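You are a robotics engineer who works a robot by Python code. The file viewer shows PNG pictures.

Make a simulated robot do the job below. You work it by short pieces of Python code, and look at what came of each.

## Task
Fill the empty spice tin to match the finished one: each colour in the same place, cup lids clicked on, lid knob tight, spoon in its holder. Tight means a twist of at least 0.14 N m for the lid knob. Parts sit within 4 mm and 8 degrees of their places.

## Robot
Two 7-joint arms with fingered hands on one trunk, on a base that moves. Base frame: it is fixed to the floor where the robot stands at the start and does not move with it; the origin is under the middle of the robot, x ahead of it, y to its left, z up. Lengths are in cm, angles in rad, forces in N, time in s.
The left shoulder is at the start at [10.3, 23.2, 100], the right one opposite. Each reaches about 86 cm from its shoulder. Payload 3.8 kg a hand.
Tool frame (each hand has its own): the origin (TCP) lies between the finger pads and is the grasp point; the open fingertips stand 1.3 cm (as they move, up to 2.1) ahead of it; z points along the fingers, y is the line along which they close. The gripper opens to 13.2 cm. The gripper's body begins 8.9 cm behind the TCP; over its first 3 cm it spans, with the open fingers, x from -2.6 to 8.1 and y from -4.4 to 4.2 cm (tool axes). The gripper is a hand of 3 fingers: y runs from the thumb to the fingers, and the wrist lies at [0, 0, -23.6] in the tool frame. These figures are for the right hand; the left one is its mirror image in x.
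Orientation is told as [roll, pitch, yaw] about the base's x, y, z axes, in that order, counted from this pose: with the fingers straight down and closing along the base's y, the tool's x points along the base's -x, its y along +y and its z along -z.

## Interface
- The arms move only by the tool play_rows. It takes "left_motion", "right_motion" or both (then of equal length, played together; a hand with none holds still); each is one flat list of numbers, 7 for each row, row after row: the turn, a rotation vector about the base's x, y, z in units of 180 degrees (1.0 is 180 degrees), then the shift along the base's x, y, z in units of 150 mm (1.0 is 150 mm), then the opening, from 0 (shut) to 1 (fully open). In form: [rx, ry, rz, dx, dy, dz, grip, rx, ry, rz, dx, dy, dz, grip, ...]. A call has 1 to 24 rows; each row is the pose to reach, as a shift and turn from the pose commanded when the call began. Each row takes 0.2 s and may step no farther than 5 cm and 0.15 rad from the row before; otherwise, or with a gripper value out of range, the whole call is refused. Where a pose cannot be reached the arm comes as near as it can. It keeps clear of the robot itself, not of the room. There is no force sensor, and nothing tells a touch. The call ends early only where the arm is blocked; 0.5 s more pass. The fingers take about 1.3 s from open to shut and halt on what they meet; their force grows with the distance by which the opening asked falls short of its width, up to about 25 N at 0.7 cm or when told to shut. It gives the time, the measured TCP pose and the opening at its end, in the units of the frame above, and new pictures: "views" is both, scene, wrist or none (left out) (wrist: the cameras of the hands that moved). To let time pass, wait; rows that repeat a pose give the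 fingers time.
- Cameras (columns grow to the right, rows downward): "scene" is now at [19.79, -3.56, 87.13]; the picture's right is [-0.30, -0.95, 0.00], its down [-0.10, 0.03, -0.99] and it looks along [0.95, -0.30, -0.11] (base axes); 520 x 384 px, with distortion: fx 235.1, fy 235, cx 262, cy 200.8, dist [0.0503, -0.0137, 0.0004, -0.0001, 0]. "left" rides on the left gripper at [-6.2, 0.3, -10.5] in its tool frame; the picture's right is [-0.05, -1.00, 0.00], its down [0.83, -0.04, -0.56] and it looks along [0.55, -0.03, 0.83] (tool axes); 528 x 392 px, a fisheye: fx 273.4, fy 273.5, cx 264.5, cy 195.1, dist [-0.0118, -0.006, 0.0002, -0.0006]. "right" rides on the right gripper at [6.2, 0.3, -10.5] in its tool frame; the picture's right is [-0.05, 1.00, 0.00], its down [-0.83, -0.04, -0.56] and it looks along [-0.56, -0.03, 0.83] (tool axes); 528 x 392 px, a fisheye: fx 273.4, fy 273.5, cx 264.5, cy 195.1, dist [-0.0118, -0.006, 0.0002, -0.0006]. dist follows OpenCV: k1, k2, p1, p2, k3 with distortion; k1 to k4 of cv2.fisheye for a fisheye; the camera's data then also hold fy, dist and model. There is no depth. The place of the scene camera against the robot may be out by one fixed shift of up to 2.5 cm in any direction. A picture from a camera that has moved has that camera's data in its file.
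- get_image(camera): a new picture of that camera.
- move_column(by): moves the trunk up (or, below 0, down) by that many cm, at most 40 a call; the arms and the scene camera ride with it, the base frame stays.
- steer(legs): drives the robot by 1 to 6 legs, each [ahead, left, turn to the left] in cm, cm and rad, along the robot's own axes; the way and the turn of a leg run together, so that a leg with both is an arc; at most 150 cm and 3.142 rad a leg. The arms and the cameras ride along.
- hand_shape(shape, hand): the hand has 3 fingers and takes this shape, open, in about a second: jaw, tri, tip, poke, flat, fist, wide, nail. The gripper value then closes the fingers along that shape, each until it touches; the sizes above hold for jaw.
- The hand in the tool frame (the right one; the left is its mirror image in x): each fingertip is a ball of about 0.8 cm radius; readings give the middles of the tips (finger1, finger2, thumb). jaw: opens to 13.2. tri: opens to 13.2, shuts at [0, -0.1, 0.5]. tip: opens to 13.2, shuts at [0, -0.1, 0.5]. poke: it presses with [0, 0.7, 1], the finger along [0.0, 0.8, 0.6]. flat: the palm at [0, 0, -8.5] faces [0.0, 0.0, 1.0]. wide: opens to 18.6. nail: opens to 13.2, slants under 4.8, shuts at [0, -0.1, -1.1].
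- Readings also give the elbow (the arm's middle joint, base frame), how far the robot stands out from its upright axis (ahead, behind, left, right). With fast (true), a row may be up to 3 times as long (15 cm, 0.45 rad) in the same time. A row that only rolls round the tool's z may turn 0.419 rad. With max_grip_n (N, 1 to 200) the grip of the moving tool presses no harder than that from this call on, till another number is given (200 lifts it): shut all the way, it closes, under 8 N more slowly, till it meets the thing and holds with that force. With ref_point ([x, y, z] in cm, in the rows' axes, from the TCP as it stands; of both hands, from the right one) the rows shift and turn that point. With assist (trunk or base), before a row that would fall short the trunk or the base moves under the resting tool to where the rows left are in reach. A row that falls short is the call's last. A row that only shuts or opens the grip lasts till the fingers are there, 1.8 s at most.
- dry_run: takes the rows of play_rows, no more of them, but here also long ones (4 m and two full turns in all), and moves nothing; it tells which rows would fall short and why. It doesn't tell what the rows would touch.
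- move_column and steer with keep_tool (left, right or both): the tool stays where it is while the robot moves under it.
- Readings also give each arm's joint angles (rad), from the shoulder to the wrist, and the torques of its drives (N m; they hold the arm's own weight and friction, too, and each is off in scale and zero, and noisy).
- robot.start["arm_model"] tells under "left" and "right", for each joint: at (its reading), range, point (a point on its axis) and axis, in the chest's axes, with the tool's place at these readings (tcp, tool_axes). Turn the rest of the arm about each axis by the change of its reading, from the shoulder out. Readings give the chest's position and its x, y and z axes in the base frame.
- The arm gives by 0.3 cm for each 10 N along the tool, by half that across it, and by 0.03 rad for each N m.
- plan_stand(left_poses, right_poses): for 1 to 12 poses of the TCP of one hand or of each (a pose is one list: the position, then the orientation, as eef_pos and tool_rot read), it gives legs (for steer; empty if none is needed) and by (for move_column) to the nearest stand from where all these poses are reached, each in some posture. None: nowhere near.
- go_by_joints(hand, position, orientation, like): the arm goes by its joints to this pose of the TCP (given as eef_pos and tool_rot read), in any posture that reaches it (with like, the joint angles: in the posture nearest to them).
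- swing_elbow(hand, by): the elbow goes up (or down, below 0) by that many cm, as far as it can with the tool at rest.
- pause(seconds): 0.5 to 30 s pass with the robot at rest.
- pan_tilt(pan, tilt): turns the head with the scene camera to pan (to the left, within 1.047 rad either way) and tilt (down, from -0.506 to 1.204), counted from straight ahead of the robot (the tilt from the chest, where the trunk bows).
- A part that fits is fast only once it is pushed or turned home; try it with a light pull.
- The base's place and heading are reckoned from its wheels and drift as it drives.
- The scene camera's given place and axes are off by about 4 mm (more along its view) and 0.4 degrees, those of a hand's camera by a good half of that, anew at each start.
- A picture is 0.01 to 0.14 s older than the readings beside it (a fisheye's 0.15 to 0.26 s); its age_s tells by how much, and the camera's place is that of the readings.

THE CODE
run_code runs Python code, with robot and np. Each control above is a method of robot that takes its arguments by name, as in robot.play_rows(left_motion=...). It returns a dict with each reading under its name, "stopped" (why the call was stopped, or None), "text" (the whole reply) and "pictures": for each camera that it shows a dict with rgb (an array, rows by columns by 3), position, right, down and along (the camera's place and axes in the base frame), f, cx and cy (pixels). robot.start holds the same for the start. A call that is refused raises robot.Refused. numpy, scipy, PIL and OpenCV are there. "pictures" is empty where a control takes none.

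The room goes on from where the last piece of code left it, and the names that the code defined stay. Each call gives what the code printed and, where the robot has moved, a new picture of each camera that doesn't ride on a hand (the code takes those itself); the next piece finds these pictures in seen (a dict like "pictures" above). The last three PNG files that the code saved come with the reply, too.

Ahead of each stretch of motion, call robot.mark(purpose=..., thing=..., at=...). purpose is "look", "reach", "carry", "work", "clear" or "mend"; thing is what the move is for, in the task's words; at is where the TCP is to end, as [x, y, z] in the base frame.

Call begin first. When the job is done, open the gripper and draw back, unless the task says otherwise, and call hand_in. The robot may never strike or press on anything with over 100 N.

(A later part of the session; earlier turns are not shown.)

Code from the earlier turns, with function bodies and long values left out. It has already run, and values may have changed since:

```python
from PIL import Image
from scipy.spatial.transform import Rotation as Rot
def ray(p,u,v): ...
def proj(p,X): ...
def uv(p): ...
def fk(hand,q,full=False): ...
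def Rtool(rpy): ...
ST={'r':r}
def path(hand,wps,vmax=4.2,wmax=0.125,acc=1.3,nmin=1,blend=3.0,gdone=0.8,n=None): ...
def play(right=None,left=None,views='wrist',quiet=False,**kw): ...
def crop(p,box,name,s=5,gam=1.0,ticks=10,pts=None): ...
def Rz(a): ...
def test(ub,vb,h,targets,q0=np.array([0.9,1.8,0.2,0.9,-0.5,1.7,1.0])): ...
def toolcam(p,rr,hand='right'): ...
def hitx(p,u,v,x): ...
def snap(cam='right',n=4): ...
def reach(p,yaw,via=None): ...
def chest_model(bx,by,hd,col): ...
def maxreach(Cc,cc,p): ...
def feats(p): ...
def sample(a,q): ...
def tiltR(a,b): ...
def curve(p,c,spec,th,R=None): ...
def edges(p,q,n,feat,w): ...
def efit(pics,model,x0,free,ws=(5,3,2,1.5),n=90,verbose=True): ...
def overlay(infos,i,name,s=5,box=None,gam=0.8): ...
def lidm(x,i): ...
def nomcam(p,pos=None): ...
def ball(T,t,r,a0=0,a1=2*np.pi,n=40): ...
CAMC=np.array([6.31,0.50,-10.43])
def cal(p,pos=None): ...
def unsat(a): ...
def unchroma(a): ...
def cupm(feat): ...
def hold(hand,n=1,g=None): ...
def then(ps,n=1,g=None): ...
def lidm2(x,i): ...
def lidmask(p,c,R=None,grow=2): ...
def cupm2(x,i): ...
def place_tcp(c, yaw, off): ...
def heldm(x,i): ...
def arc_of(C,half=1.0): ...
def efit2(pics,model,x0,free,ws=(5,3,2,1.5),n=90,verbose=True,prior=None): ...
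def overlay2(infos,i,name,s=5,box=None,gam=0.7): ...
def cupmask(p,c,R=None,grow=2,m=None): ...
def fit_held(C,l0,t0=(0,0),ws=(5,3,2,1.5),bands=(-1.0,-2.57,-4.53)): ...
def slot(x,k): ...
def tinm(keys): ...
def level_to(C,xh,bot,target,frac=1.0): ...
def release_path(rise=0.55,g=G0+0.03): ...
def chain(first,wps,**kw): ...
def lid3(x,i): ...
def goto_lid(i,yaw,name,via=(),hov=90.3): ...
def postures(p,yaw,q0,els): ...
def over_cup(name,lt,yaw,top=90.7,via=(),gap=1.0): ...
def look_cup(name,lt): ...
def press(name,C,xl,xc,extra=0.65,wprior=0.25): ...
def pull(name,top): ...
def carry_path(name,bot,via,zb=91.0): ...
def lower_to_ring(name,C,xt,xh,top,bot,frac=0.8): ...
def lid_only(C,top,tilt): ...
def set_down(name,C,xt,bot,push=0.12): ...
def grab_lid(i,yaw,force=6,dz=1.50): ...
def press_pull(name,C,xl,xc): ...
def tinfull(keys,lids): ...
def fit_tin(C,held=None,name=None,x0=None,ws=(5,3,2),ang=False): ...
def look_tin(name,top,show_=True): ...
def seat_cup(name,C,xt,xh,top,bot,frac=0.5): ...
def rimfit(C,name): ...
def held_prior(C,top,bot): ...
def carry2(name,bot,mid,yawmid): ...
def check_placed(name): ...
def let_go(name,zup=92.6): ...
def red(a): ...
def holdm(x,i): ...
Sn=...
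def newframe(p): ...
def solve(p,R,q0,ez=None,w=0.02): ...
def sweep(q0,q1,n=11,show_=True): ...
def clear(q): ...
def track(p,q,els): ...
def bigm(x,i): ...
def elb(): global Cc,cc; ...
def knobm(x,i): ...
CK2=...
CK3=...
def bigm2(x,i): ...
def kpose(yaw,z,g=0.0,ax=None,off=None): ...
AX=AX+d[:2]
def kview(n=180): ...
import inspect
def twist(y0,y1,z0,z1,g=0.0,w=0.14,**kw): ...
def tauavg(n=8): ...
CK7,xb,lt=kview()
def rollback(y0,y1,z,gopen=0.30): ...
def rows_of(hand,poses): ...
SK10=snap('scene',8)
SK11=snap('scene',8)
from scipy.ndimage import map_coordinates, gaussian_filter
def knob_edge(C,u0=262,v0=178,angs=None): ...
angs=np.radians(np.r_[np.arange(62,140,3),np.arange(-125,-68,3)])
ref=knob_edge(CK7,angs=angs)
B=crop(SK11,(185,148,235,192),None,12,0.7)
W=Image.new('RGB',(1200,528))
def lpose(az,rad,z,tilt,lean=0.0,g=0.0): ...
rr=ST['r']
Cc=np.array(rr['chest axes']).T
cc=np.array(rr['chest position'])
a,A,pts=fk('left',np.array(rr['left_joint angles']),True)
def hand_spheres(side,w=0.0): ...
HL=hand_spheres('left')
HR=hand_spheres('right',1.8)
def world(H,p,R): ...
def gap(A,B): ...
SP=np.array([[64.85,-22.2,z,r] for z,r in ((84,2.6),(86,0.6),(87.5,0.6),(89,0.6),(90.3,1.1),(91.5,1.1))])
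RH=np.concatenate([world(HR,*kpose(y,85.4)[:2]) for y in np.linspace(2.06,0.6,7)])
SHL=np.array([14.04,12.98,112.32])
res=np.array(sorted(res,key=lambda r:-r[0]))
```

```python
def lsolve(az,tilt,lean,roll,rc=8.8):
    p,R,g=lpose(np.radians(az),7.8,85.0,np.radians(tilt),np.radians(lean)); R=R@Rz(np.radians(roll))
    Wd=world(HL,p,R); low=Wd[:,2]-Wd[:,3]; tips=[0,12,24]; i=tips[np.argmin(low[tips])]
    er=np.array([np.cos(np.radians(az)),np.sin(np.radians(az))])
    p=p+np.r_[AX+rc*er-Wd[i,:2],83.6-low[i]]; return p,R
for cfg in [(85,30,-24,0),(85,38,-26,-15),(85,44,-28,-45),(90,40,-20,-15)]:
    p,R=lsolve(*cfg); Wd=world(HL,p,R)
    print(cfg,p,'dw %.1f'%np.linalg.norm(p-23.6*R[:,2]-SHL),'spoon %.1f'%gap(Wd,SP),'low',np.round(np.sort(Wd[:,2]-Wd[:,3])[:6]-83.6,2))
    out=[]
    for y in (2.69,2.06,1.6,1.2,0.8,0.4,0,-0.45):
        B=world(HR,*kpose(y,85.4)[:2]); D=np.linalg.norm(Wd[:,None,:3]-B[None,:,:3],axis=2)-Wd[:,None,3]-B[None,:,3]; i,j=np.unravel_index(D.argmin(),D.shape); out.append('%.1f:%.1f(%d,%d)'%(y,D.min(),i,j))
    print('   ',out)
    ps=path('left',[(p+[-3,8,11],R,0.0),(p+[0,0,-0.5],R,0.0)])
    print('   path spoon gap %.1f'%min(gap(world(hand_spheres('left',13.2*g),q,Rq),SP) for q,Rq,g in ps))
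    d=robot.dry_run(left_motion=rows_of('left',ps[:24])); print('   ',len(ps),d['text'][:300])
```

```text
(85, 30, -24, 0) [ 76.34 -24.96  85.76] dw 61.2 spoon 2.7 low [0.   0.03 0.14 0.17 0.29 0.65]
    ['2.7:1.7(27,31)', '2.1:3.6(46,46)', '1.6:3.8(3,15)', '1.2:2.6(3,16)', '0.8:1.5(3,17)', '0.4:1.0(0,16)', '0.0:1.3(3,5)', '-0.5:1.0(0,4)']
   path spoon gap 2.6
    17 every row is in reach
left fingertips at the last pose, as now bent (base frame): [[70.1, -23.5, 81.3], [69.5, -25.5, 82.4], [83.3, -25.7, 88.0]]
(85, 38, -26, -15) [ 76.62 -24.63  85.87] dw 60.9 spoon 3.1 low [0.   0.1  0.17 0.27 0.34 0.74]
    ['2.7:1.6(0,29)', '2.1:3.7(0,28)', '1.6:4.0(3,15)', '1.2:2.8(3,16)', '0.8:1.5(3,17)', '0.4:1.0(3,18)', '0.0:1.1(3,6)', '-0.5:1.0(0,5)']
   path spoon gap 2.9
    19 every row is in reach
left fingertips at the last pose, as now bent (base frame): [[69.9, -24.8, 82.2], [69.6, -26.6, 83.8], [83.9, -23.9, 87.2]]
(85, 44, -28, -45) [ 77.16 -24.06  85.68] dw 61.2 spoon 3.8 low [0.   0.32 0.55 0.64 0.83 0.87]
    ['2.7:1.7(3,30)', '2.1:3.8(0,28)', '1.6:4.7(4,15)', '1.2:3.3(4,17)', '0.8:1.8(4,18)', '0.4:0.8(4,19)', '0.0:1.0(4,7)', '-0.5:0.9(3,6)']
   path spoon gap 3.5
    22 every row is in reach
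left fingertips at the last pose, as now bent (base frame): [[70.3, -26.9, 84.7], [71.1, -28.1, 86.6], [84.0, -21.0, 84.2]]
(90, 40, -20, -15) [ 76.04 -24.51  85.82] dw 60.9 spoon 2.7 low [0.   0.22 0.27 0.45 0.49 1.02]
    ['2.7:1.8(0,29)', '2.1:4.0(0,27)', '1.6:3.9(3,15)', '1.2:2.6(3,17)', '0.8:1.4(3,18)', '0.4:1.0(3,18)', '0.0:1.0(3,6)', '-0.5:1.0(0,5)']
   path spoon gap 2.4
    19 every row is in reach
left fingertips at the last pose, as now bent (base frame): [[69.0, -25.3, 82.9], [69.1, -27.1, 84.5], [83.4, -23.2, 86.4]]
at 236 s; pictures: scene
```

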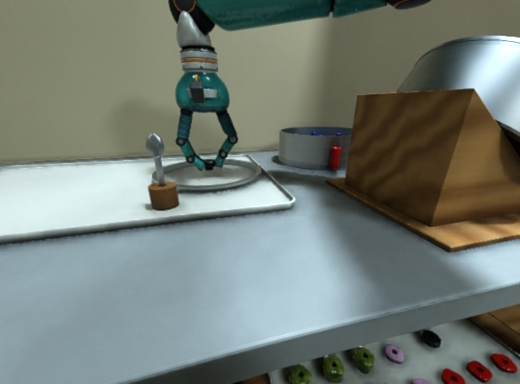

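```python
pL,RL=lsolve(85,42,-28,-35); print(pL)
psl=path('left',[(pL+[-3,8,11],RL,0.0),(pL+[0,0.3,1.3],RL,0.0)])
psr=rollback(-0.45,2.063,85.6); psr=[psr[0]]+psr+[kpose(2.063,85.6,0.0)]*4
print(len(psl),len(psr),'spoon gap %.1f'%min(gap(world(hand_spheres('left',13.2*g),q,Rq),SP) for q,Rq,g in psl))
n=max(len(psl),len(psr)); psr_=psr+[psr[-1]]*(n-len(psr))
print('hand gap %.1f'%min(gap(world(hand_spheres('left',13.2*a[2]),a[0],a[1]),world(hand_spheres('right',max(1.8,13.2*b[2])),b[0],b[1])) for a,b in zip(psl,psr_)))
d=robot.dry_run(left_motion=rows_of('left',psl),right_motion=rows_of('right',psr_)); print(d['text'][:300])
if d['text'].startswith('every'):
    robot.mark(purpose='reach',thing='lid (hold it while the lid knob is tightened)',at=list(map(float,pL+[0,0.3,1.3])))
    play(right=psr,left=psl,views='none',max_grip_n=25)
    tauL0=np.array(ST['r']['left_joint torques'])
    LK=snap('left',3); CK12=cal(snap(n=3)); crop(LK,(0,0,528,392),'a.png',2,0.7,0); crop(CK12,(0,0,528,392),'b.png',2,0.7,0); crop(snap('scene',3),(120,90,280,220),'c.png',6,0.7,10)
```

```text
[ 76.98 -24.25  85.79]
21 16 spoon gap 3.7
hand gap 3.9
every row is in reach
left fingertips at the last pose, as now bent (base frame): [[70.0, -26.0, 85.6], [70.5, -27.5, 87.4], [84.2, -21.5, 87.2]]
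right fingertips at the last pose, as now bent (base frame): [[74.7, -34.6, 85.1], [73.5, -32.5, 85.1], [77.1, -31.9, 85.2]]
t 240.3 right pos [75.43, -32.83, 85.7] err [-0.05 -0.03  0.1 ] rot [0.002, 0.003, 2.065] w 1.78 
  tips [[1.22, 1.52, 0.53], [-1.21, 1.55, 0.58], [0.05, -1.64, 0.45]] elbow [52.64, -51.67, 111.08] 
  q [1.496, 1.358, -1.08, 1.524, -1.555, 1.508, 0.295] tau [13.79, 11.68, 7.82, -0.02, 0.09, -0.07, 0.07]
t 240.3 left pos [76.99, -23.79, 87.17] err [0.01 0.16 0.08] rot [-0.069, 0.853, 1.872] w 0.01 
  tips [[-1.18, 0.22, 0.33], [1.22, 0.19, 0.21], [-0.05, -0.17, 0.07]] elbow [46.33, 9.98, 107.48] 
  q [1.918, 0.108, -1.429, 0.696, -1.002, 0.684, 0.749] tau [17.21, 4.29, 3.99, -0.14, 0.2, -0.57, 0.08]
at 240 s; pictures: scene, a.png, b.png, c.png
```

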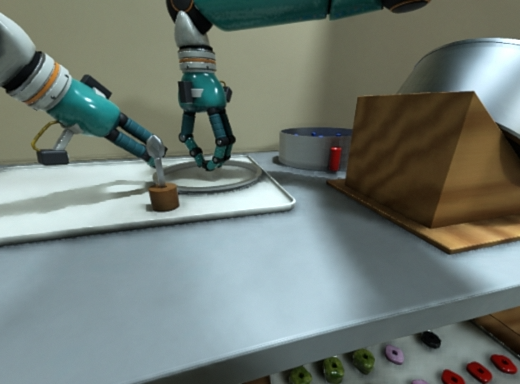

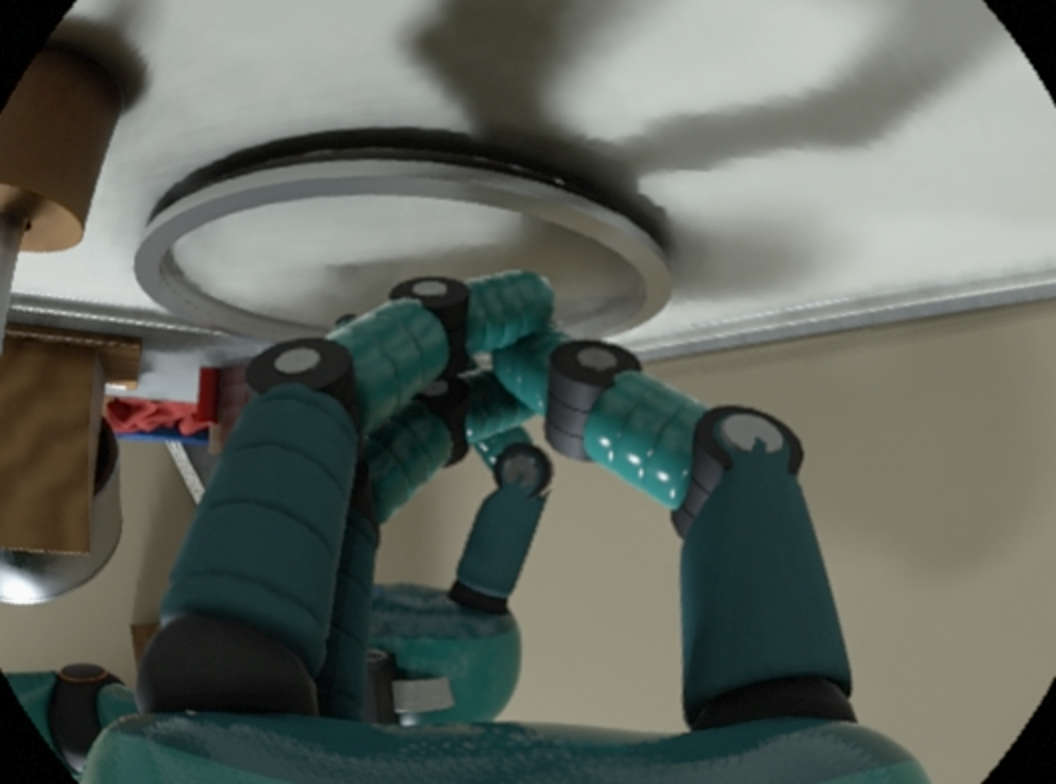

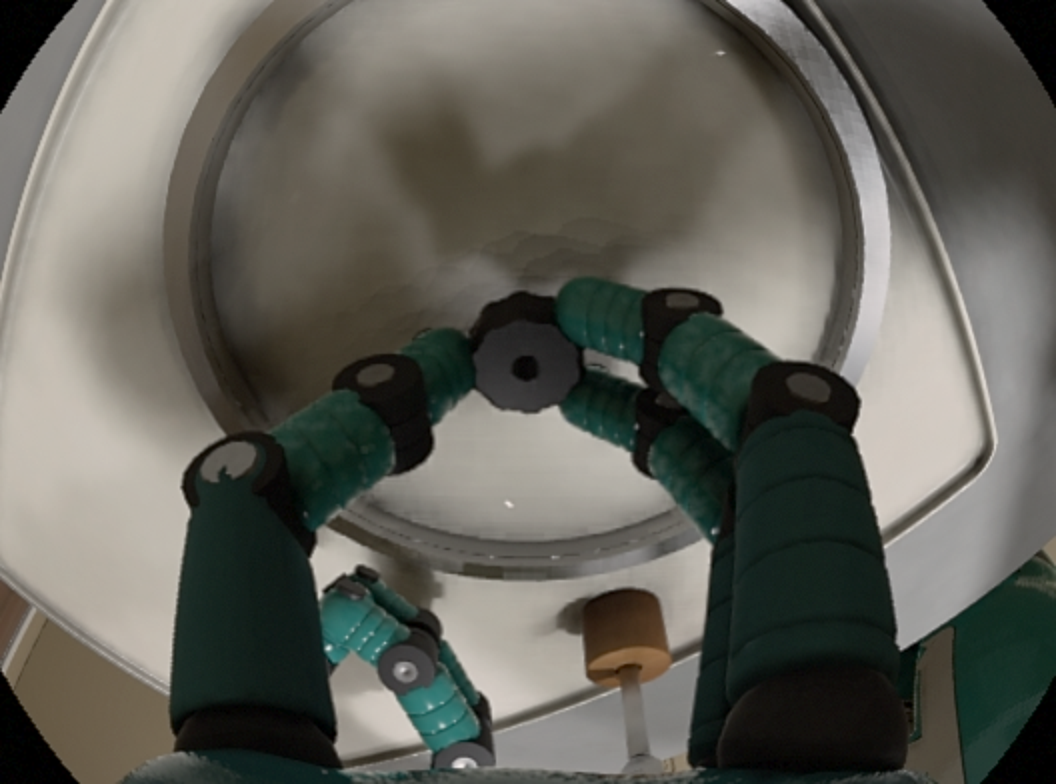

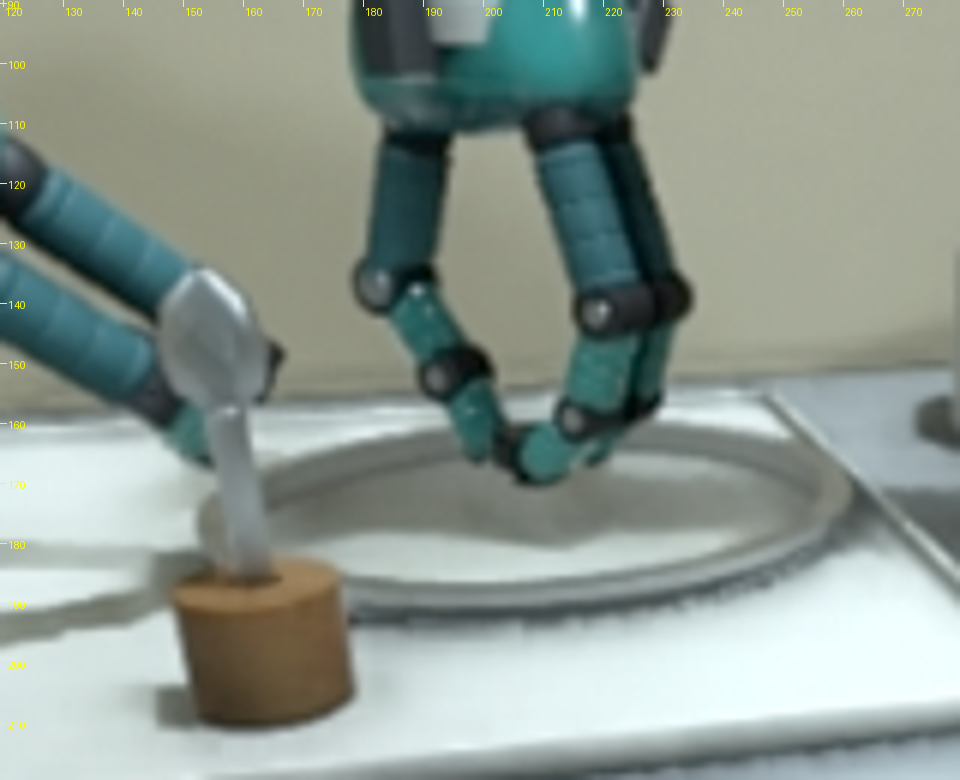

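```python
tips=np.array(ST['r']['left_fingertips']); Tw=(RL@tips.T).T; i=Tw[:,2].argmin()
tgt=np.r_[AX+8.4*np.array([np.cos(np.radians(86)),np.sin(np.radians(86))]),83.6+0.8]
pL2=tgt-Tw[i]; print(Tw,pL2, 'cam low z',(pL2+RL@[-8,0.3,-12.5])[2]-2.0,'spoon gap',gap(world(HL,pL2,RL),SP))
def force(hand,dtau):
    q=np.array(ST['r'][hand+'_joint angles']); Cc=np.array(ST['r']['chest axes']).T
    J=np.array([(fk(hand,q+np.eye(7)[k]*1e-4)[0]-fk(hand,q)[0])/1e-4 for k in range(7)])/100@Cc.T
    return -np.linalg.lstsq(J,dtau,rcond=None)[0]
robot.mark(purpose='work',thing='lid (hold it while the lid knob is tightened)',at=list(map(float,pL2-[0,0,0.4])))
play(left=[(pL2+[0,0.1,0.9],RL,0.0),(pL2+[0,0,0.3],RL,0.0),(pL2-[0,0,0.1],RL,0.0),(pL2-[0,0,0.4],RL,0.0)],views='none')
print('force on left',force('left',np.array(ST['r']['left_joint torques'])-tauL0))
LK=snap('left',3); CK12=cal(snap(n=3)); crop(LK,(150,50,400,250),'a.png',4,0.7,0); crop(CK12,(130,120,400,392),'b.png',4,0.7,0)
```

```text
[[-0.34  0.44 -1.12]
 [ 0.12 -0.98  0.77]
 [ 0.17  0.04 -0.08]] [ 76.29 -24.88  85.52] cam low z 85.67776205490976 spoon gap 2.626933861733059
t 241.4 left pos [76.37, -24.75, 85.49] err [0.08 0.13 0.37] rot [-0.074, 0.856, 1.872] w 0.01 
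  tips [[-1.14, 0.07, 0.26], [1.22, 0.19, 0.21], [-0.05, -0.17, 0.07]] elbow [45.82, 9.2, 106.7] 
  q [1.895, 0.086, -1.445, 0.702, -1.016, 0.644, 0.759] tau [13.79, 3.54, 2.16, -0.08, -0.19, 0.37, 0.12]
force on left [ 0.66 -0.23  5.65]
at 241 s; pictures: scene, a.png, b.png
```

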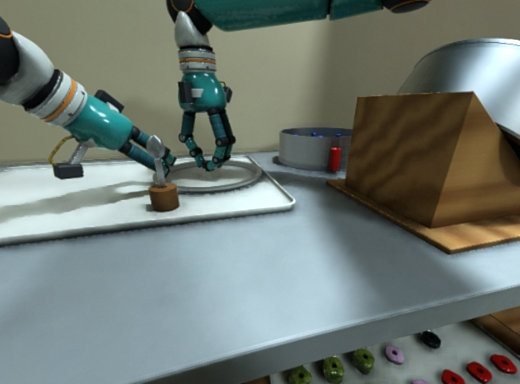

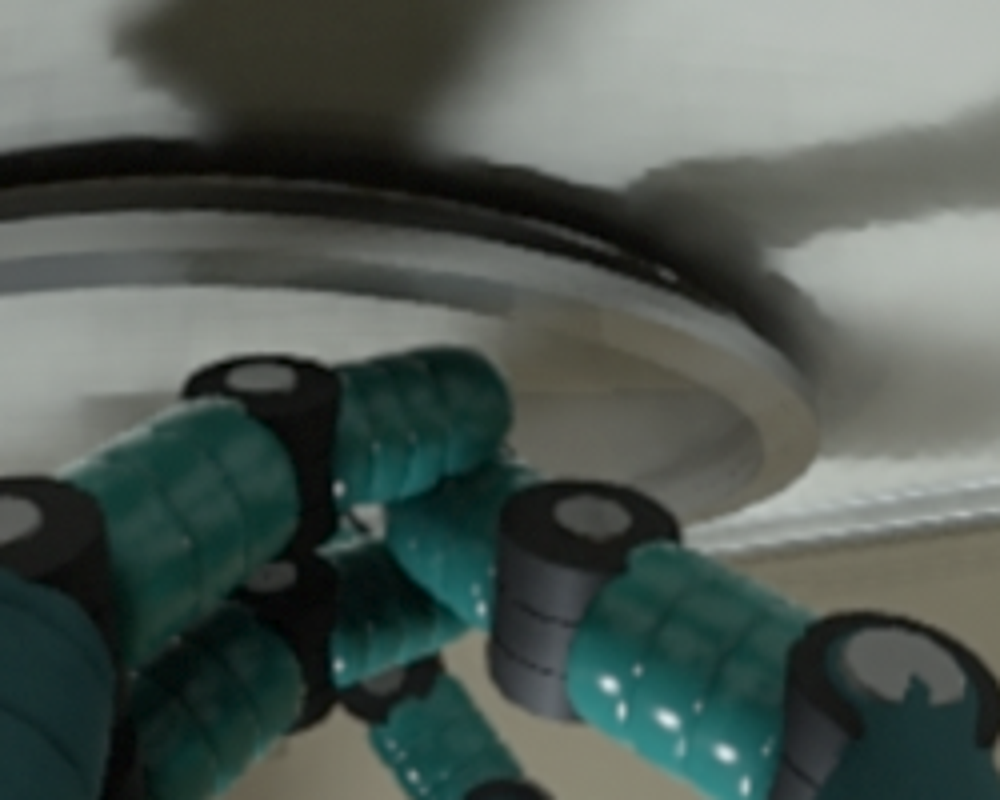

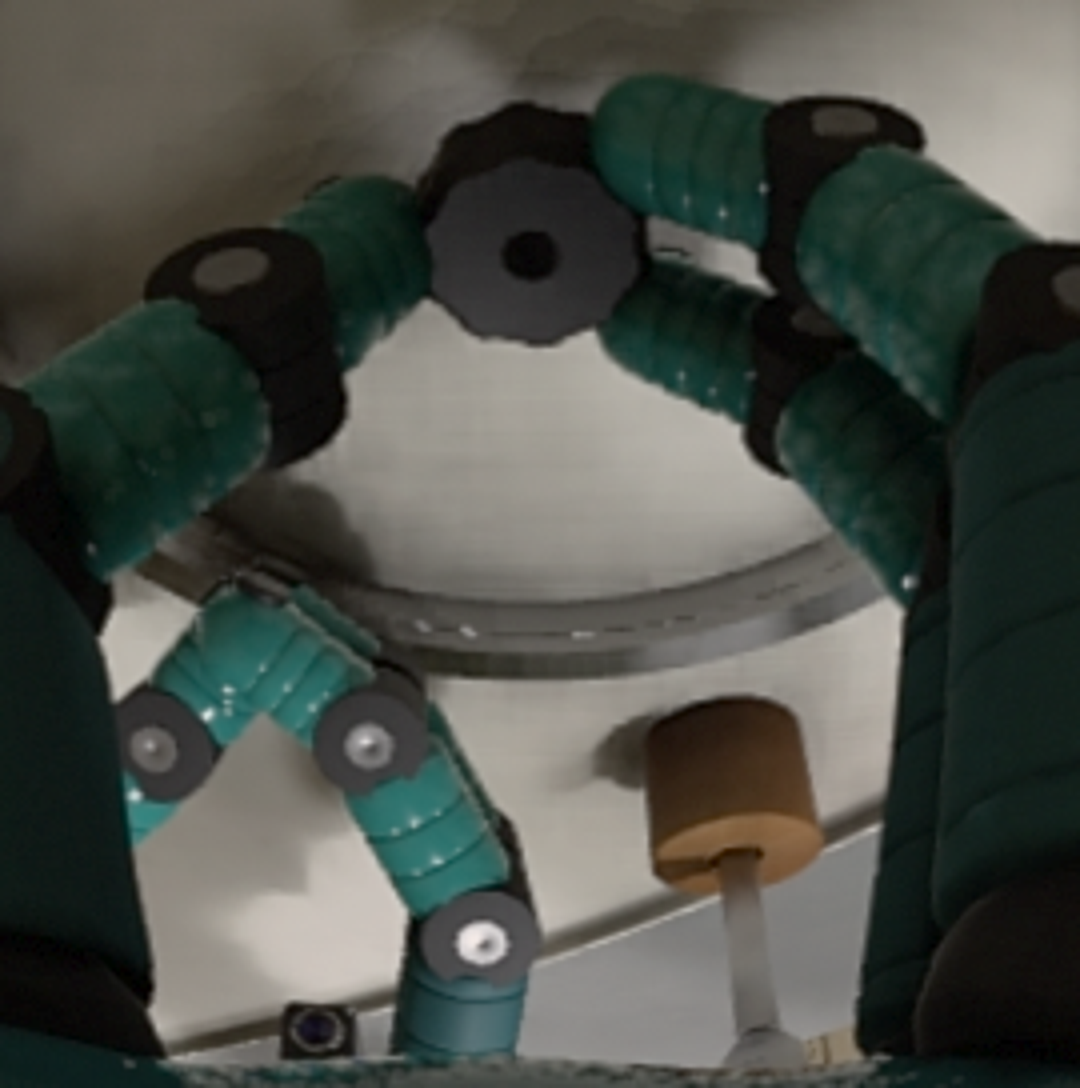

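```python
robot.mark(purpose='work',thing='lid knob',at=[75.4,-32.8,85.45])
play(left=[(pL2-[0,0,0.7],RL,0.0),(pL2-[0,0,0.9],RL,0.0)],right=[kpose(2.063,85.5),kpose(2.063,85.45)],views='none')
print('force on left',force('left',np.array(ST['r']['left_joint torques'])-tauL0))
LKa=snap('left',6); CK12=cal(snap(n=4))
twist(2.063,1.45,85.45,85.42,w=0.12)
print('left tau',ST['r']['left_joint torques'],ST['r']['left_eef_pos'])
LKb=snap('left',6); CK13=cal(snap(n=4))
W=Image.new('RGB',(1300,550)); W.paste(crop(CK12,(200,120,330,230),None,5,0.5,10),(0,0)); W.paste(crop(CK13,(200,120,330,230),None,5,0.5,10),(650,0)); W.save('a.png')
W=Image.new('RGB',(1200,800)); W.paste(crop(LKa,(60,70,360,170),None,4,0.8,0),(0,0)); W.paste(crop(LKb,(60,70,360,170),None,4,0.8,0),(0,400)); W.save('b.png')
```

```text
t 242.3 right pos [75.4, -32.83, 85.68] err [-0.08 -0.03  0.23] rot [0.001, 0.005, 2.065] w 1.78 
  tips [[1.22, 1.52, 0.53], [-1.21, 1.55, 0.58], [0.02, -1.83, 0.39]] elbow [52.64, -51.67, 111.08] 
  q [1.494, 1.356, -1.08, 1.52, -1.559, 1.506, 0.293] tau [12.78, 9.53, 6.64, 0.36, 0.66, 0.3, 0.07]
t 242.3 left pos [76.27, -24.89, 85.4] err [-0.02 -0.01  0.78] rot [-0.073, 0.859, 1.868] w 0.01 
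  tips [[-1.23, 0.13, 0.17], [1.22, 0.19, 0.21], [-0.05, -0.17, 0.07]] elbow [45.92, 9.11, 106.38] 
  q [1.892, 0.079, -1.44, 0.689, -1.012, 0.648, 0.745] tau [9.79, 3.63, -0.56, -1.84, -0.99, 0.92, 0.04]
force on left [-4.04  1.04 14.61]
t 244.0 right pos [75.48, -32.87, 85.57] err [0.01 0.   0.15] rot [0.0, 0.0, 1.453] w 1.82 
  tips [[1.22, 1.52, 0.53], [-1.21, 1.55, 0.58], [0.02, -1.83, 0.39]] elbow [52.46, -51.91, 111.12] 
  q [1.485, 1.358, -1.066, 1.518, -1.559, 1.508, 0.899] tau [12.94, 10.51, 6.89, 0.7, 0.64, 0.15, 0.14]
yaw lag 0.003 dtau [-1.65 -0.28 -0.98  0.56  0.73  0.26  0.11]
left tau [10.05, 3.96, -0.33, -1.38, -0.94, 0.7, 0.0] [76.28, -24.89, 85.4]
at 244 s; pictures: scene, a.png, b.png
```

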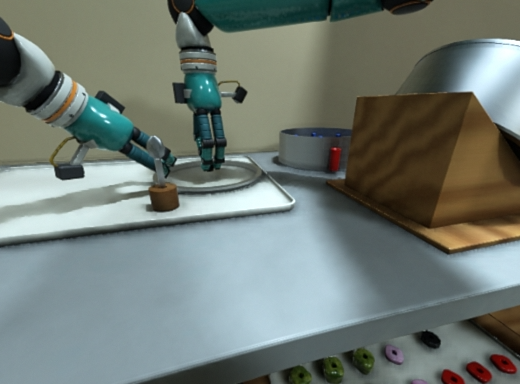

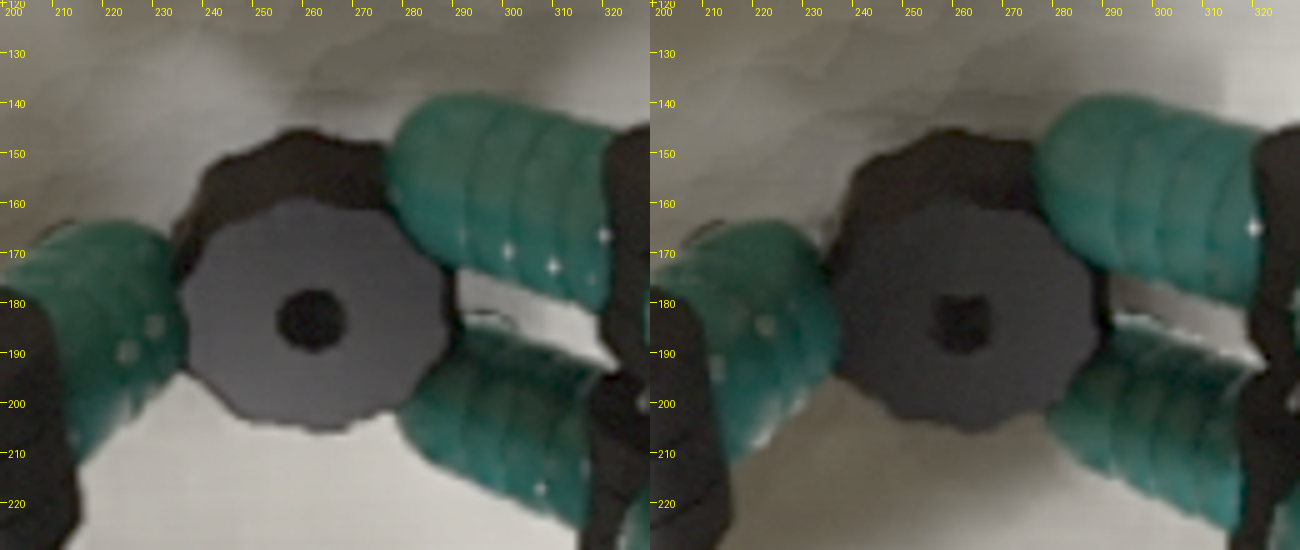

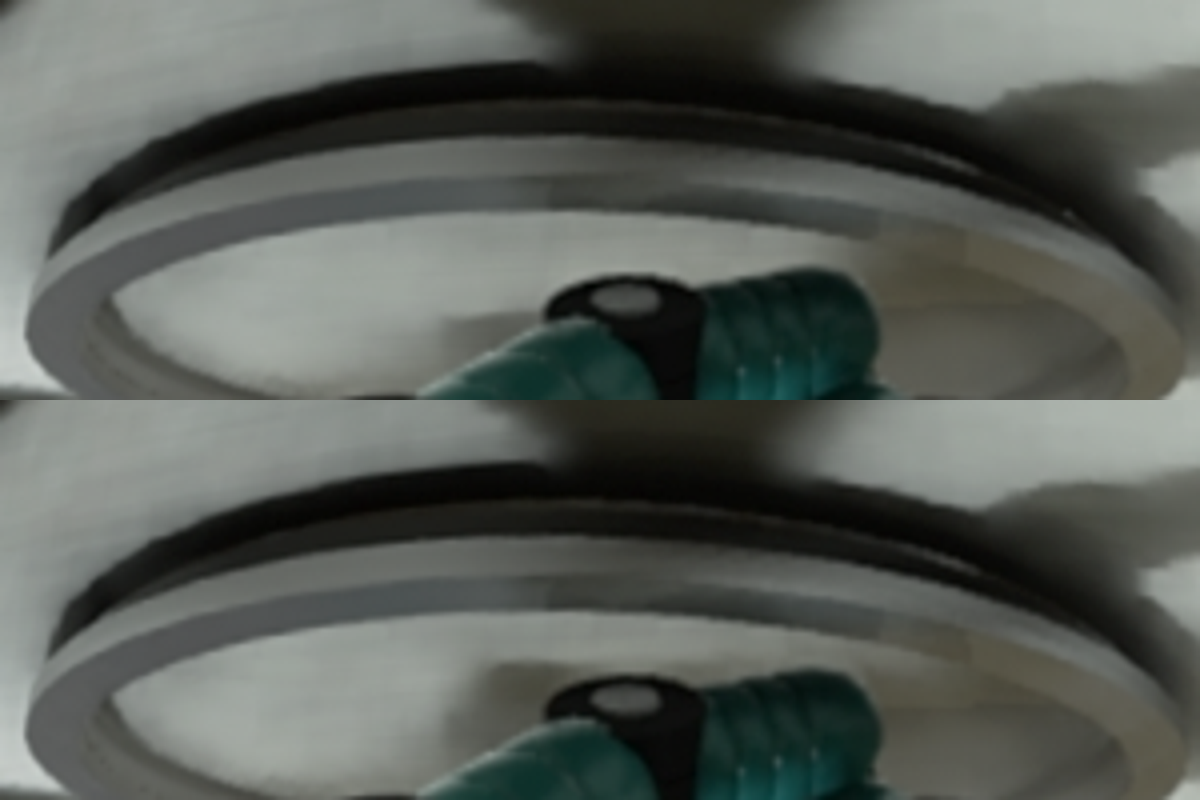

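```python
twist(1.45,1.14,85.42,85.40,w=0.12)
print('left tau',ST['r']['left_joint torques'],ST['r']['left_eef_pos'])
CK14=cal(snap(n=4))
W=Image.new('RGB',(1300,550)); W.paste(crop(CK13,(200,120,330,230),None,5,0.5,10),(0,0)); W.paste(crop(CK14,(200,120,330,230),None,5,0.5,10),(650,0)); W.save('a.png')
for n in ['CK11','CK12','CK13','CK14']:
    C=globals()[n]; e=knob_edge(C,angs=angs)-ref
    lo=e[:26].mean(); up=e[26:].mean()
    xb,infb=efit2([C],bigm2,[*AX,83.5,10.4],[0,1,2],ws=(8,5,3,2,1.5),n=400,verbose=False); lt=C['Rt'].T@(xb[:3]-C['tcp'])
    uv_=np.ravel(proj(C,np.array([xb[:3]+[0,0,1.5]]))); dv=(lo-up)/2/0.92
    print(n,'knob dv %.2f size %.2f'%(dv,(lo+up)/2),'lid',np.round(lt,3),'pred v %.2f'%uv_[1],'resid %.2f'%(dv-uv_[1]+179))
```

```text
t 245.2 right pos [75.47, -32.9, 85.56] err [0.01 0.01 0.16] rot [-0.001, -0.003, 1.141] w 1.82 
  tips [[1.22, 1.52, 0.53], [-1.21, 1.55, 0.58], [0.02, -1.83, 0.39]] elbow [52.51, -51.8, 110.92] 
  q [1.48, 1.358, -1.061, 1.518, -1.559, 1.506, 1.21] tau [13.33, 9.43, 7.69, 0.84, 0.81, -0.19, 0.13]
yaw lag 0.001 dtau [-1.26 -1.36 -0.18  0.7   0.9  -0.08  0.1 ]
left tau [10.12, 3.61, -0.26, -1.72, -0.88, 0.63, 0.02] [76.28, -24.89, 85.4]
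CK11 knob dv 1.18 size 0.52 lid [-0.08  0.01  1.7 ] pred v 182.19 resid -2.01
CK12 knob dv -1.55 size 0.58 lid [-0.04  0.06  1.91] pred v 178.77 resid -1.32
CK13 knob dv -1.87 size 0.37 lid [-0.04  0.04  1.91] pred v 179.07 resid -1.94
CK14 knob dv -1.82 size 0.51 lid [-0.11  0.07  1.88] pred v 180.66 resid -3.47
at 245 s; pictures: scene, a.png
```

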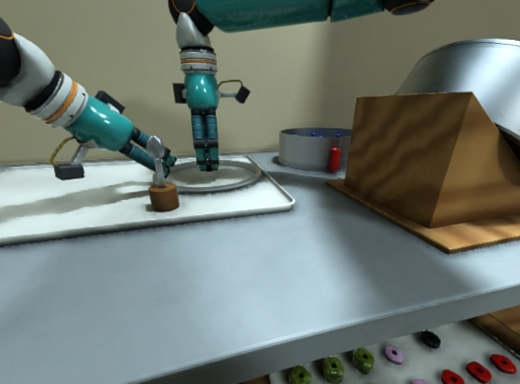

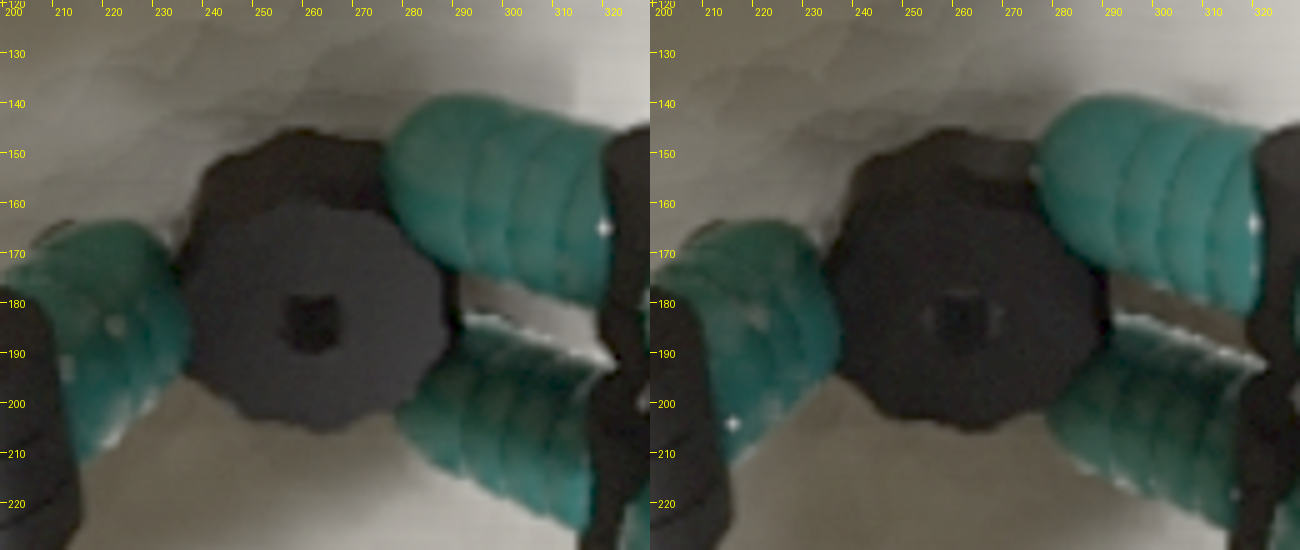

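```python
for n,(u,v) in {'CK4':(None,None),'CK6':(262.7,184.3),'CK11':(261.7,187.0),'CK12':(261.8,183.6),'CK14':(261.7,183.3)}.items():
    if u is None: continue
    C=globals()[n]; xb,infb=efit2([C],bigm2,[*AX,83.5,10.4],[0,1,2],ws=(8,5,3,2,1.5),n=400,verbose=False)
    d=np.ravel(ray(C,u,v)); o=np.array(C['position']); t=np.dot(xb[:2]-o[:2],d[:2])/np.dot(d[:2],d[:2]); P=o+t*d
    print(n,'knob top',P,'above rim %.2f'%(P[2]-xb[2]),'miss',np.linalg.norm(P[:2]-xb[:2]))
crop(CK2,(200,120,330,230),'a.png',7,0.5,10)
crop(CK3,(200,90,330,220),'b.png',7,0.5,10)
crop(Sn,(205,170,255,210),'c.png',16,0.5,10)
```

```text
CK6 knob top [ 75.36 -32.72  85.58] above rim 2.03 miss 0.0437354193201831
CK11 knob top [ 75.38 -32.92  85.35] above rim 1.91 miss 0.02958720639217022
CK12 knob top [ 75.42 -32.8   85.47] above rim 1.93 miss 0.013527602953971566
CK14 knob top [ 75.46 -32.79  85.25] above rim 1.74 miss 0.025168721996500155
at 245 s; pictures: a.png, b.png, c.png
```

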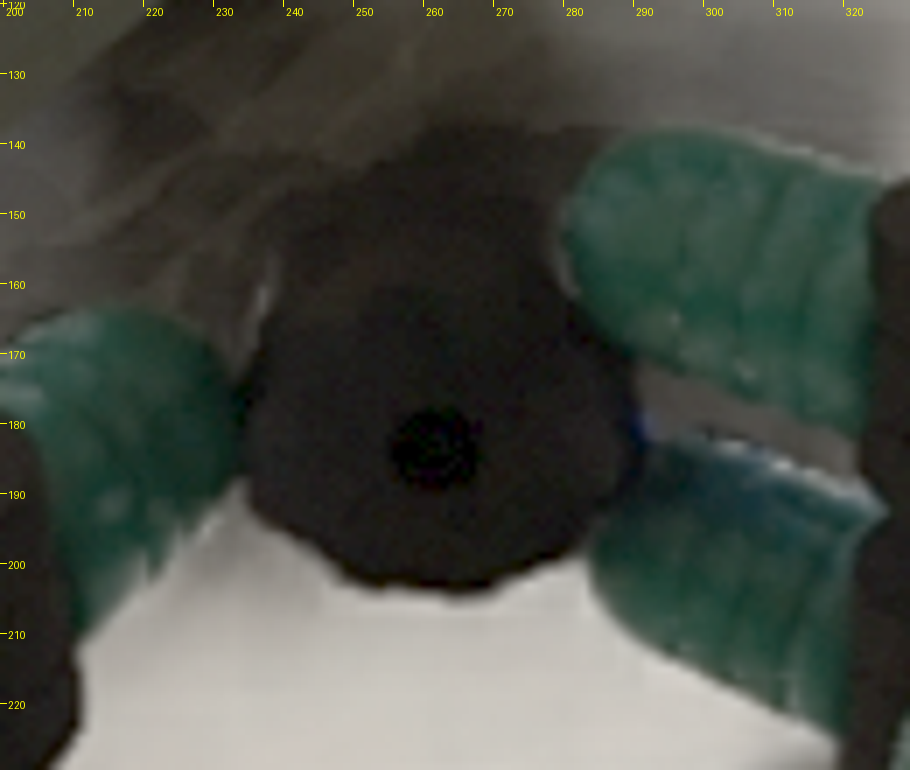

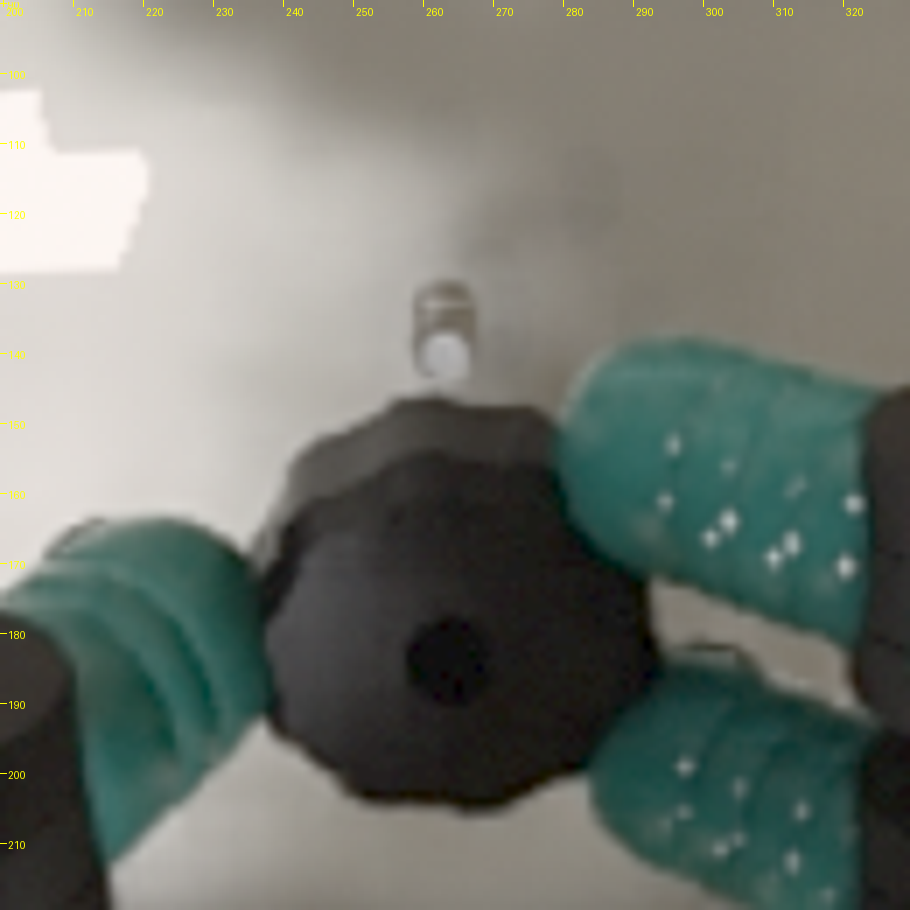

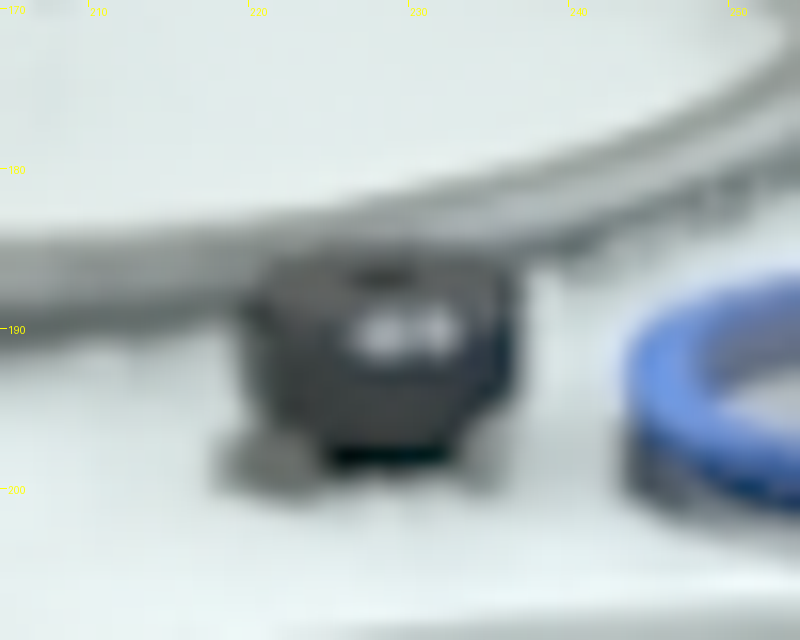

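```python
rr=ST['r']; HL2=HL.copy()
for k,off in ((0,0),(12,0),(24,0)):
    for j in range(12):
        f=max(0,1-j/8); HL2[k+j,1]-=np.sign(HL[k+j,1])*0.62*f; HL2[k+j,2]-=0.25*f
Wd=world(HL2,np.array(rr['left_eef_pos']),RL)
for w in (1.8,4.0):
    H=hand_spheres('right',w); print(w,['%.1f:%.1f'%(y,gap(Wd,world(H,*kpose(y,85.55)[:2]))) for y in np.arange(4.8,-0.6,-0.3)])
ps=[kpose(y,85.4) for y in np.linspace(1.14,-0.45,13)[1:]]
print(robot.dry_run(right_motion=rows_of('right',ps))['text'][:400])
```

```text
1.8 ['4.8:2.1', '4.5:3.1', '4.2:3.1', '3.9:2.0', '3.6:1.0', '3.3:0.6', '3.0:0.9', '2.7:1.5', '2.4:2.4', '2.1:3.4', '1.8:4.4', '1.5:3.5', '1.2:2.5', '0.9:1.5', '0.6:0.8', '0.3:0.7', '0.0:0.7', '-0.3:0.7']
4.0 ['4.8:2.1', '4.5:3.1', '4.2:3.1', '3.9:1.5', '3.6:0.4', '3.3:-0.2', '3.0:0.3', '2.7:0.8', '2.4:2.0', '2.1:3.3', '1.8:4.6', '1.5:3.7', '1.2:2.5', '0.9:1.1', '0.6:0.1', '0.3:-0.1', '0.0:-0.0', '-0.3:-0.0']
every row is in reach
right fingertips at the last pose, as now bent (base frame): [[74.9, -31.0, 84.9], [77.1, -32.0, 84.9], [74.5, -34.5, 85.0]]
at 245 s; pictures: scene
```

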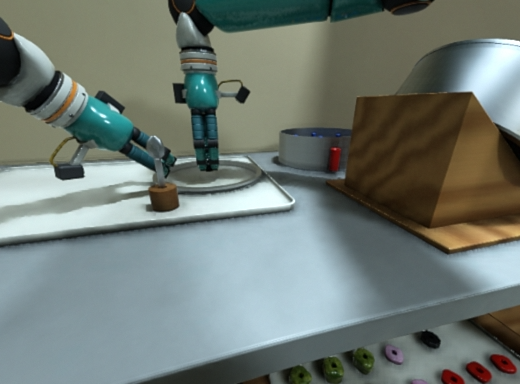

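```python
def ribphase(C):
    # phase of the 10 ribs on the far edge of the knob's top face, in tool axes
    T=nomcam(C,CAMC); g=C['rgb'].astype(float).mean(2)
    a=np.radians(np.arange(128,222,2.0)); rr=np.arange(0.9,1.8,0.01); out=[]
    for t in a:
        X=np.c_[-0.07+rr*np.cos(t),0.06+rr*np.sin(t),np.full_like(rr,0.25)]; uv_=proj(T,X)
        vals=map_coordinates(g,[uv_[:,1],uv_[:,0]],order=1); out.append(rr[np.argmax(np.gradient(gaussian_filter(vals,3)))])
    out=np.array(out); A=np.c_[np.ones_like(a),np.cos(a),np.sin(a),np.cos(10*a),np.sin(10*a)]
    c=np.linalg.lstsq(A,out,rcond=None)[0]; return np.arctan2(c[4],c[3])/10,np.hypot(c[3],c[4])
def kheight(C):
    e=knob_edge(C,angs=angs)-ref; dv=(e[:26].mean()-e[26:].mean())/2/0.92
    xb,infb=efit2([C],bigm2,[*AX,83.5,10.4],[0,1,2],ws=(8,5,3,2,1.5),n=400,verbose=False); lt=C['Rt'].T@(xb[:3]-C['tcp'])
    uv_=np.ravel(proj(C,np.array([xb[:3]+[0,0,1.5]]))); return 2.03+(dv-uv_[1]+179)/12.5,lt,dv
for n in ['CK8','CK10','CK11','CK12','CK13','CK14']: print(n,np.round(ribphase(globals()[n]),3))
PK=kpose(1.7,85.55)[0]
def roll(y0,y1,z,g,w):
    n=int(np.ceil(abs(y1-y0)/w))+1; v=np.ones(n); v[0]=0.5; v[-1]=0.5; s=np.cumsum(v)/v.sum()
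    return [(np.r_[PK[:2],z],Rtool([0,0,y0+(y1-y0)*t]),g) for t in s]
YA,YB=0.75,0.75+1.885; KS=[]
def stroke(y0,z=85.5,dz=0.12):
    ps=[(np.r_[PK[:2],z],Rtool([0,0,y0]),0.26)]*2+roll(y0,YB,z,0.26,0.4)+[(np.r_[PK[:2],z],Rtool([0,0,YB]),0.0)]*2+[(np.r_[PK[:2],z-dz],Rtool([0,0,YB]),0.0)]+roll(YB,YA,z-dz,0.0,0.25)
    rr=play(right=ps,views='none',quiet=True); return report()
def report():
    rr=ST['r']; C=cal(snap(n=3)); KS.append(C); h,lt,dv=kheight(C); ph=ribphase(C)
    print('t',rr['time_s'],'z',rr['right_eef_pos'][2],'yaw',rr['right_tool_rot'][2],'w',rr['right_gripper_width'],'J7',rr['right_joint torques'][6],'rib %.3f (%.2f)'%ph,'h %.2f'%h,'lid',np.round(lt,2),'dv %.1f'%dv,'tips',rr['right_fingertips'],'L',rr['left_joint torques'][0])
    return rr['right_joint torques'][6],ph[0]
robot.mark(purpose='work',thing='lid knob',at=[float(PK[0]),float(PK[1]),85.4])
play(right=[kpose(1.0,85.4),kpose(0.87,85.4),(np.r_[PK[:2],85.4],Rtool([0,0,YA]),0.0)],views='none',quiet=True); t7,ph0=report()
for k in range(2):
    t7,ph=stroke(YA)
    if t7>0.27 or abs((ph-ph0+0.314)%0.628-0.314)>0.09: break
    ph0=ph
W=Image.new('RGB',(520*len(KS),440)); [W.paste(crop(C,(200,120,330,230),None,4,0.5,10),(520*i,0)) for i,C in enumerate(KS)]; W.save('a.png')
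```

```text
CK8 [-0.05  0.04]
CK10 [-0.02  0.05]
CK11 [0.01 0.07]
CK12 [-0.07  0.07]
CK13 [-0.07  0.09]
CK14 [-0.04  0.08]
t 246.2 z 85.4 yaw 0.754 w 1.83 J7 0.14 rib -0.001 (0.05) h 1.85 lid [-0.05  0.04  1.88] dv -1.7 tips [[1.22, 1.52, 0.53], [-1.21, 1.55, 0.58], [0.02, -1.83, 0.39]] L 10.04
t 251.7 z 85.35 yaw 0.748 w 1.94 J7 0.16 rib -0.016 (0.03) h 1.88 lid [-0.07  0.12  1.85] dv -0.8 tips [[1.21, 1.57, 0.39], [-1.19, 1.58, 0.37], [0.01, -1.68, 0.36]] L 9.88
t 257.4 z 85.36 yaw 0.749 w 2.04 J7 0.15 rib 0.011 (0.03) h 1.83 lid [-0.09  0.03  1.84] dv -1.0 tips [[1.17, 1.47, 0.47], [-1.19, 1.58, 0.37], [0.08, -1.8, 0.33]] L 10.06
at 257 s; pictures: scene, a.png
```

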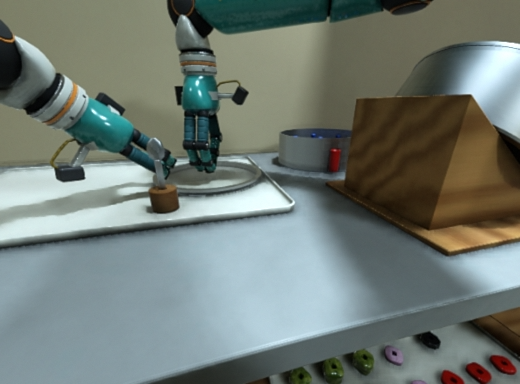

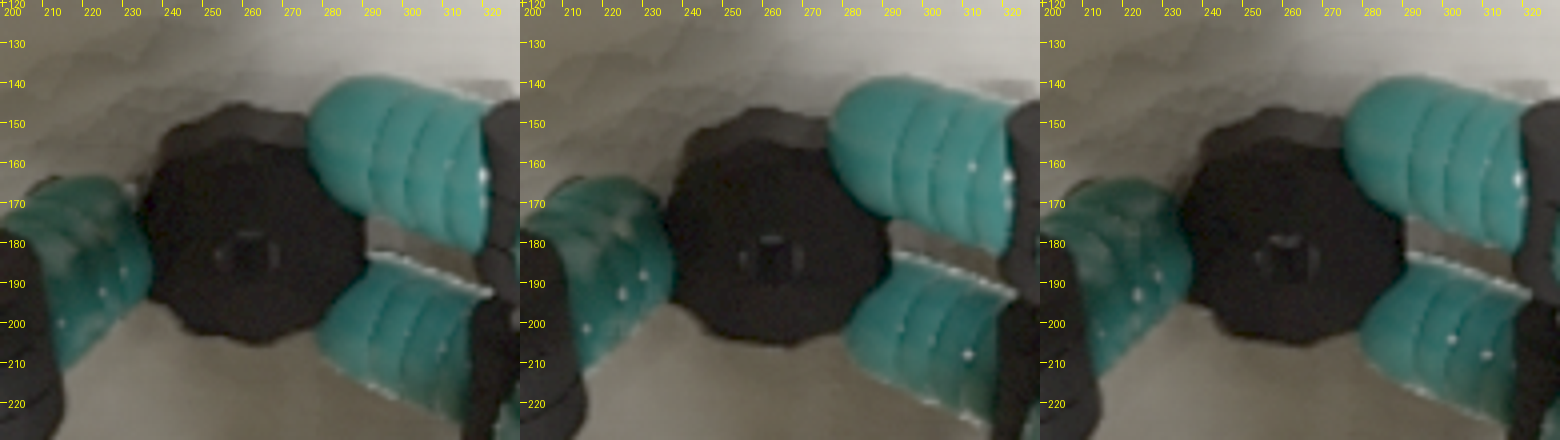

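```python
YA,YB=0.75,2.75
wrap=lambda x:(x+0.314)%0.628-0.314
ph0=ribphase(KS[-1])[0]; n0=len(KS)
robot.mark(purpose='work',thing='lid knob',at=[float(PK[0]),float(PK[1]),85.35])
for k in range(4):
    t7,ph=stroke(YA,z=85.5,dz=0.15)
    print('   dphase %.3f'%wrap(ph-ph0))
    if t7>0.26 or abs(wrap(ph-ph0-0.115))>0.085: break
    ph0=ph
K_=KS[n0:]
W=Image.new('RGB',(390*len(K_),330)); [W.paste(crop(C,(200,120,330,230),None,3,0.5,10),(390*i,0)) for i,C in enumerate(K_)]; W.save('a.png')
```

```text
t 262.7 z 85.47 yaw 0.751 w 2.03 J7 0.14 rib 0.139 (0.05) h 1.81 lid [-0.05 -0.04  1.83] dv -1.6 tips [[1.17, 1.47, 0.47], [-1.25, 1.56, 0.41], [-0.03, -1.84, 0.38]] L 10.27
   dphase 0.128
t 268.2 z 85.41 yaw 0.746 w 2.14 J7 0.12 rib 0.113 (0.03) h 1.78 lid [-0.09  0.05  1.78] dv -0.8 tips [[1.18, 1.6, 0.5], [-1.15, 1.65, 0.38], [-0.04, -1.77, 0.27]] L 10.18
   dphase -0.027
at 268 s; pictures: scene, a.png
```

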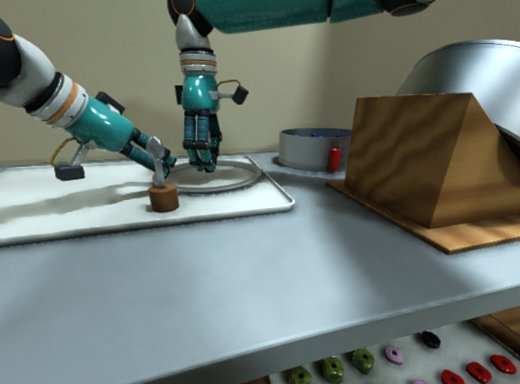

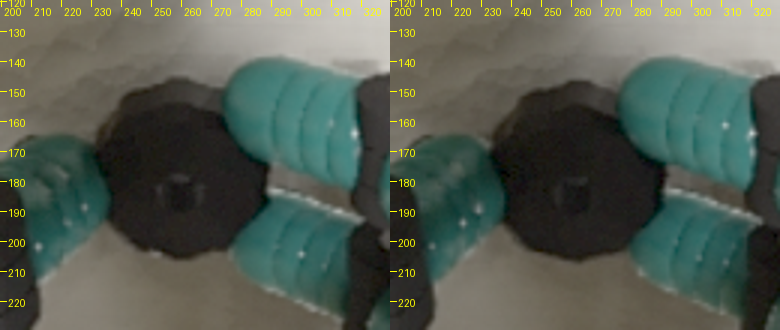

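```python
K_=KS[-3:]
W=Image.new('RGB',(480*3,480)); [W.paste(crop(C,(222,136,302,216),None,6,0.4,10),(480*i,0)) for i,C in enumerate(K_)]; W.save('a.png')
print(ST['r']['right_joint torques'],ST['r']['left_joint torques'])
```

```text
[14.88, 7.76, 8.13, 0.49, 0.6, -0.61, 0.12] [10.18, 3.44, -0.09, -1.42, -0.8, 0.79, 0.03]
at 268 s; pictures: a.png
```

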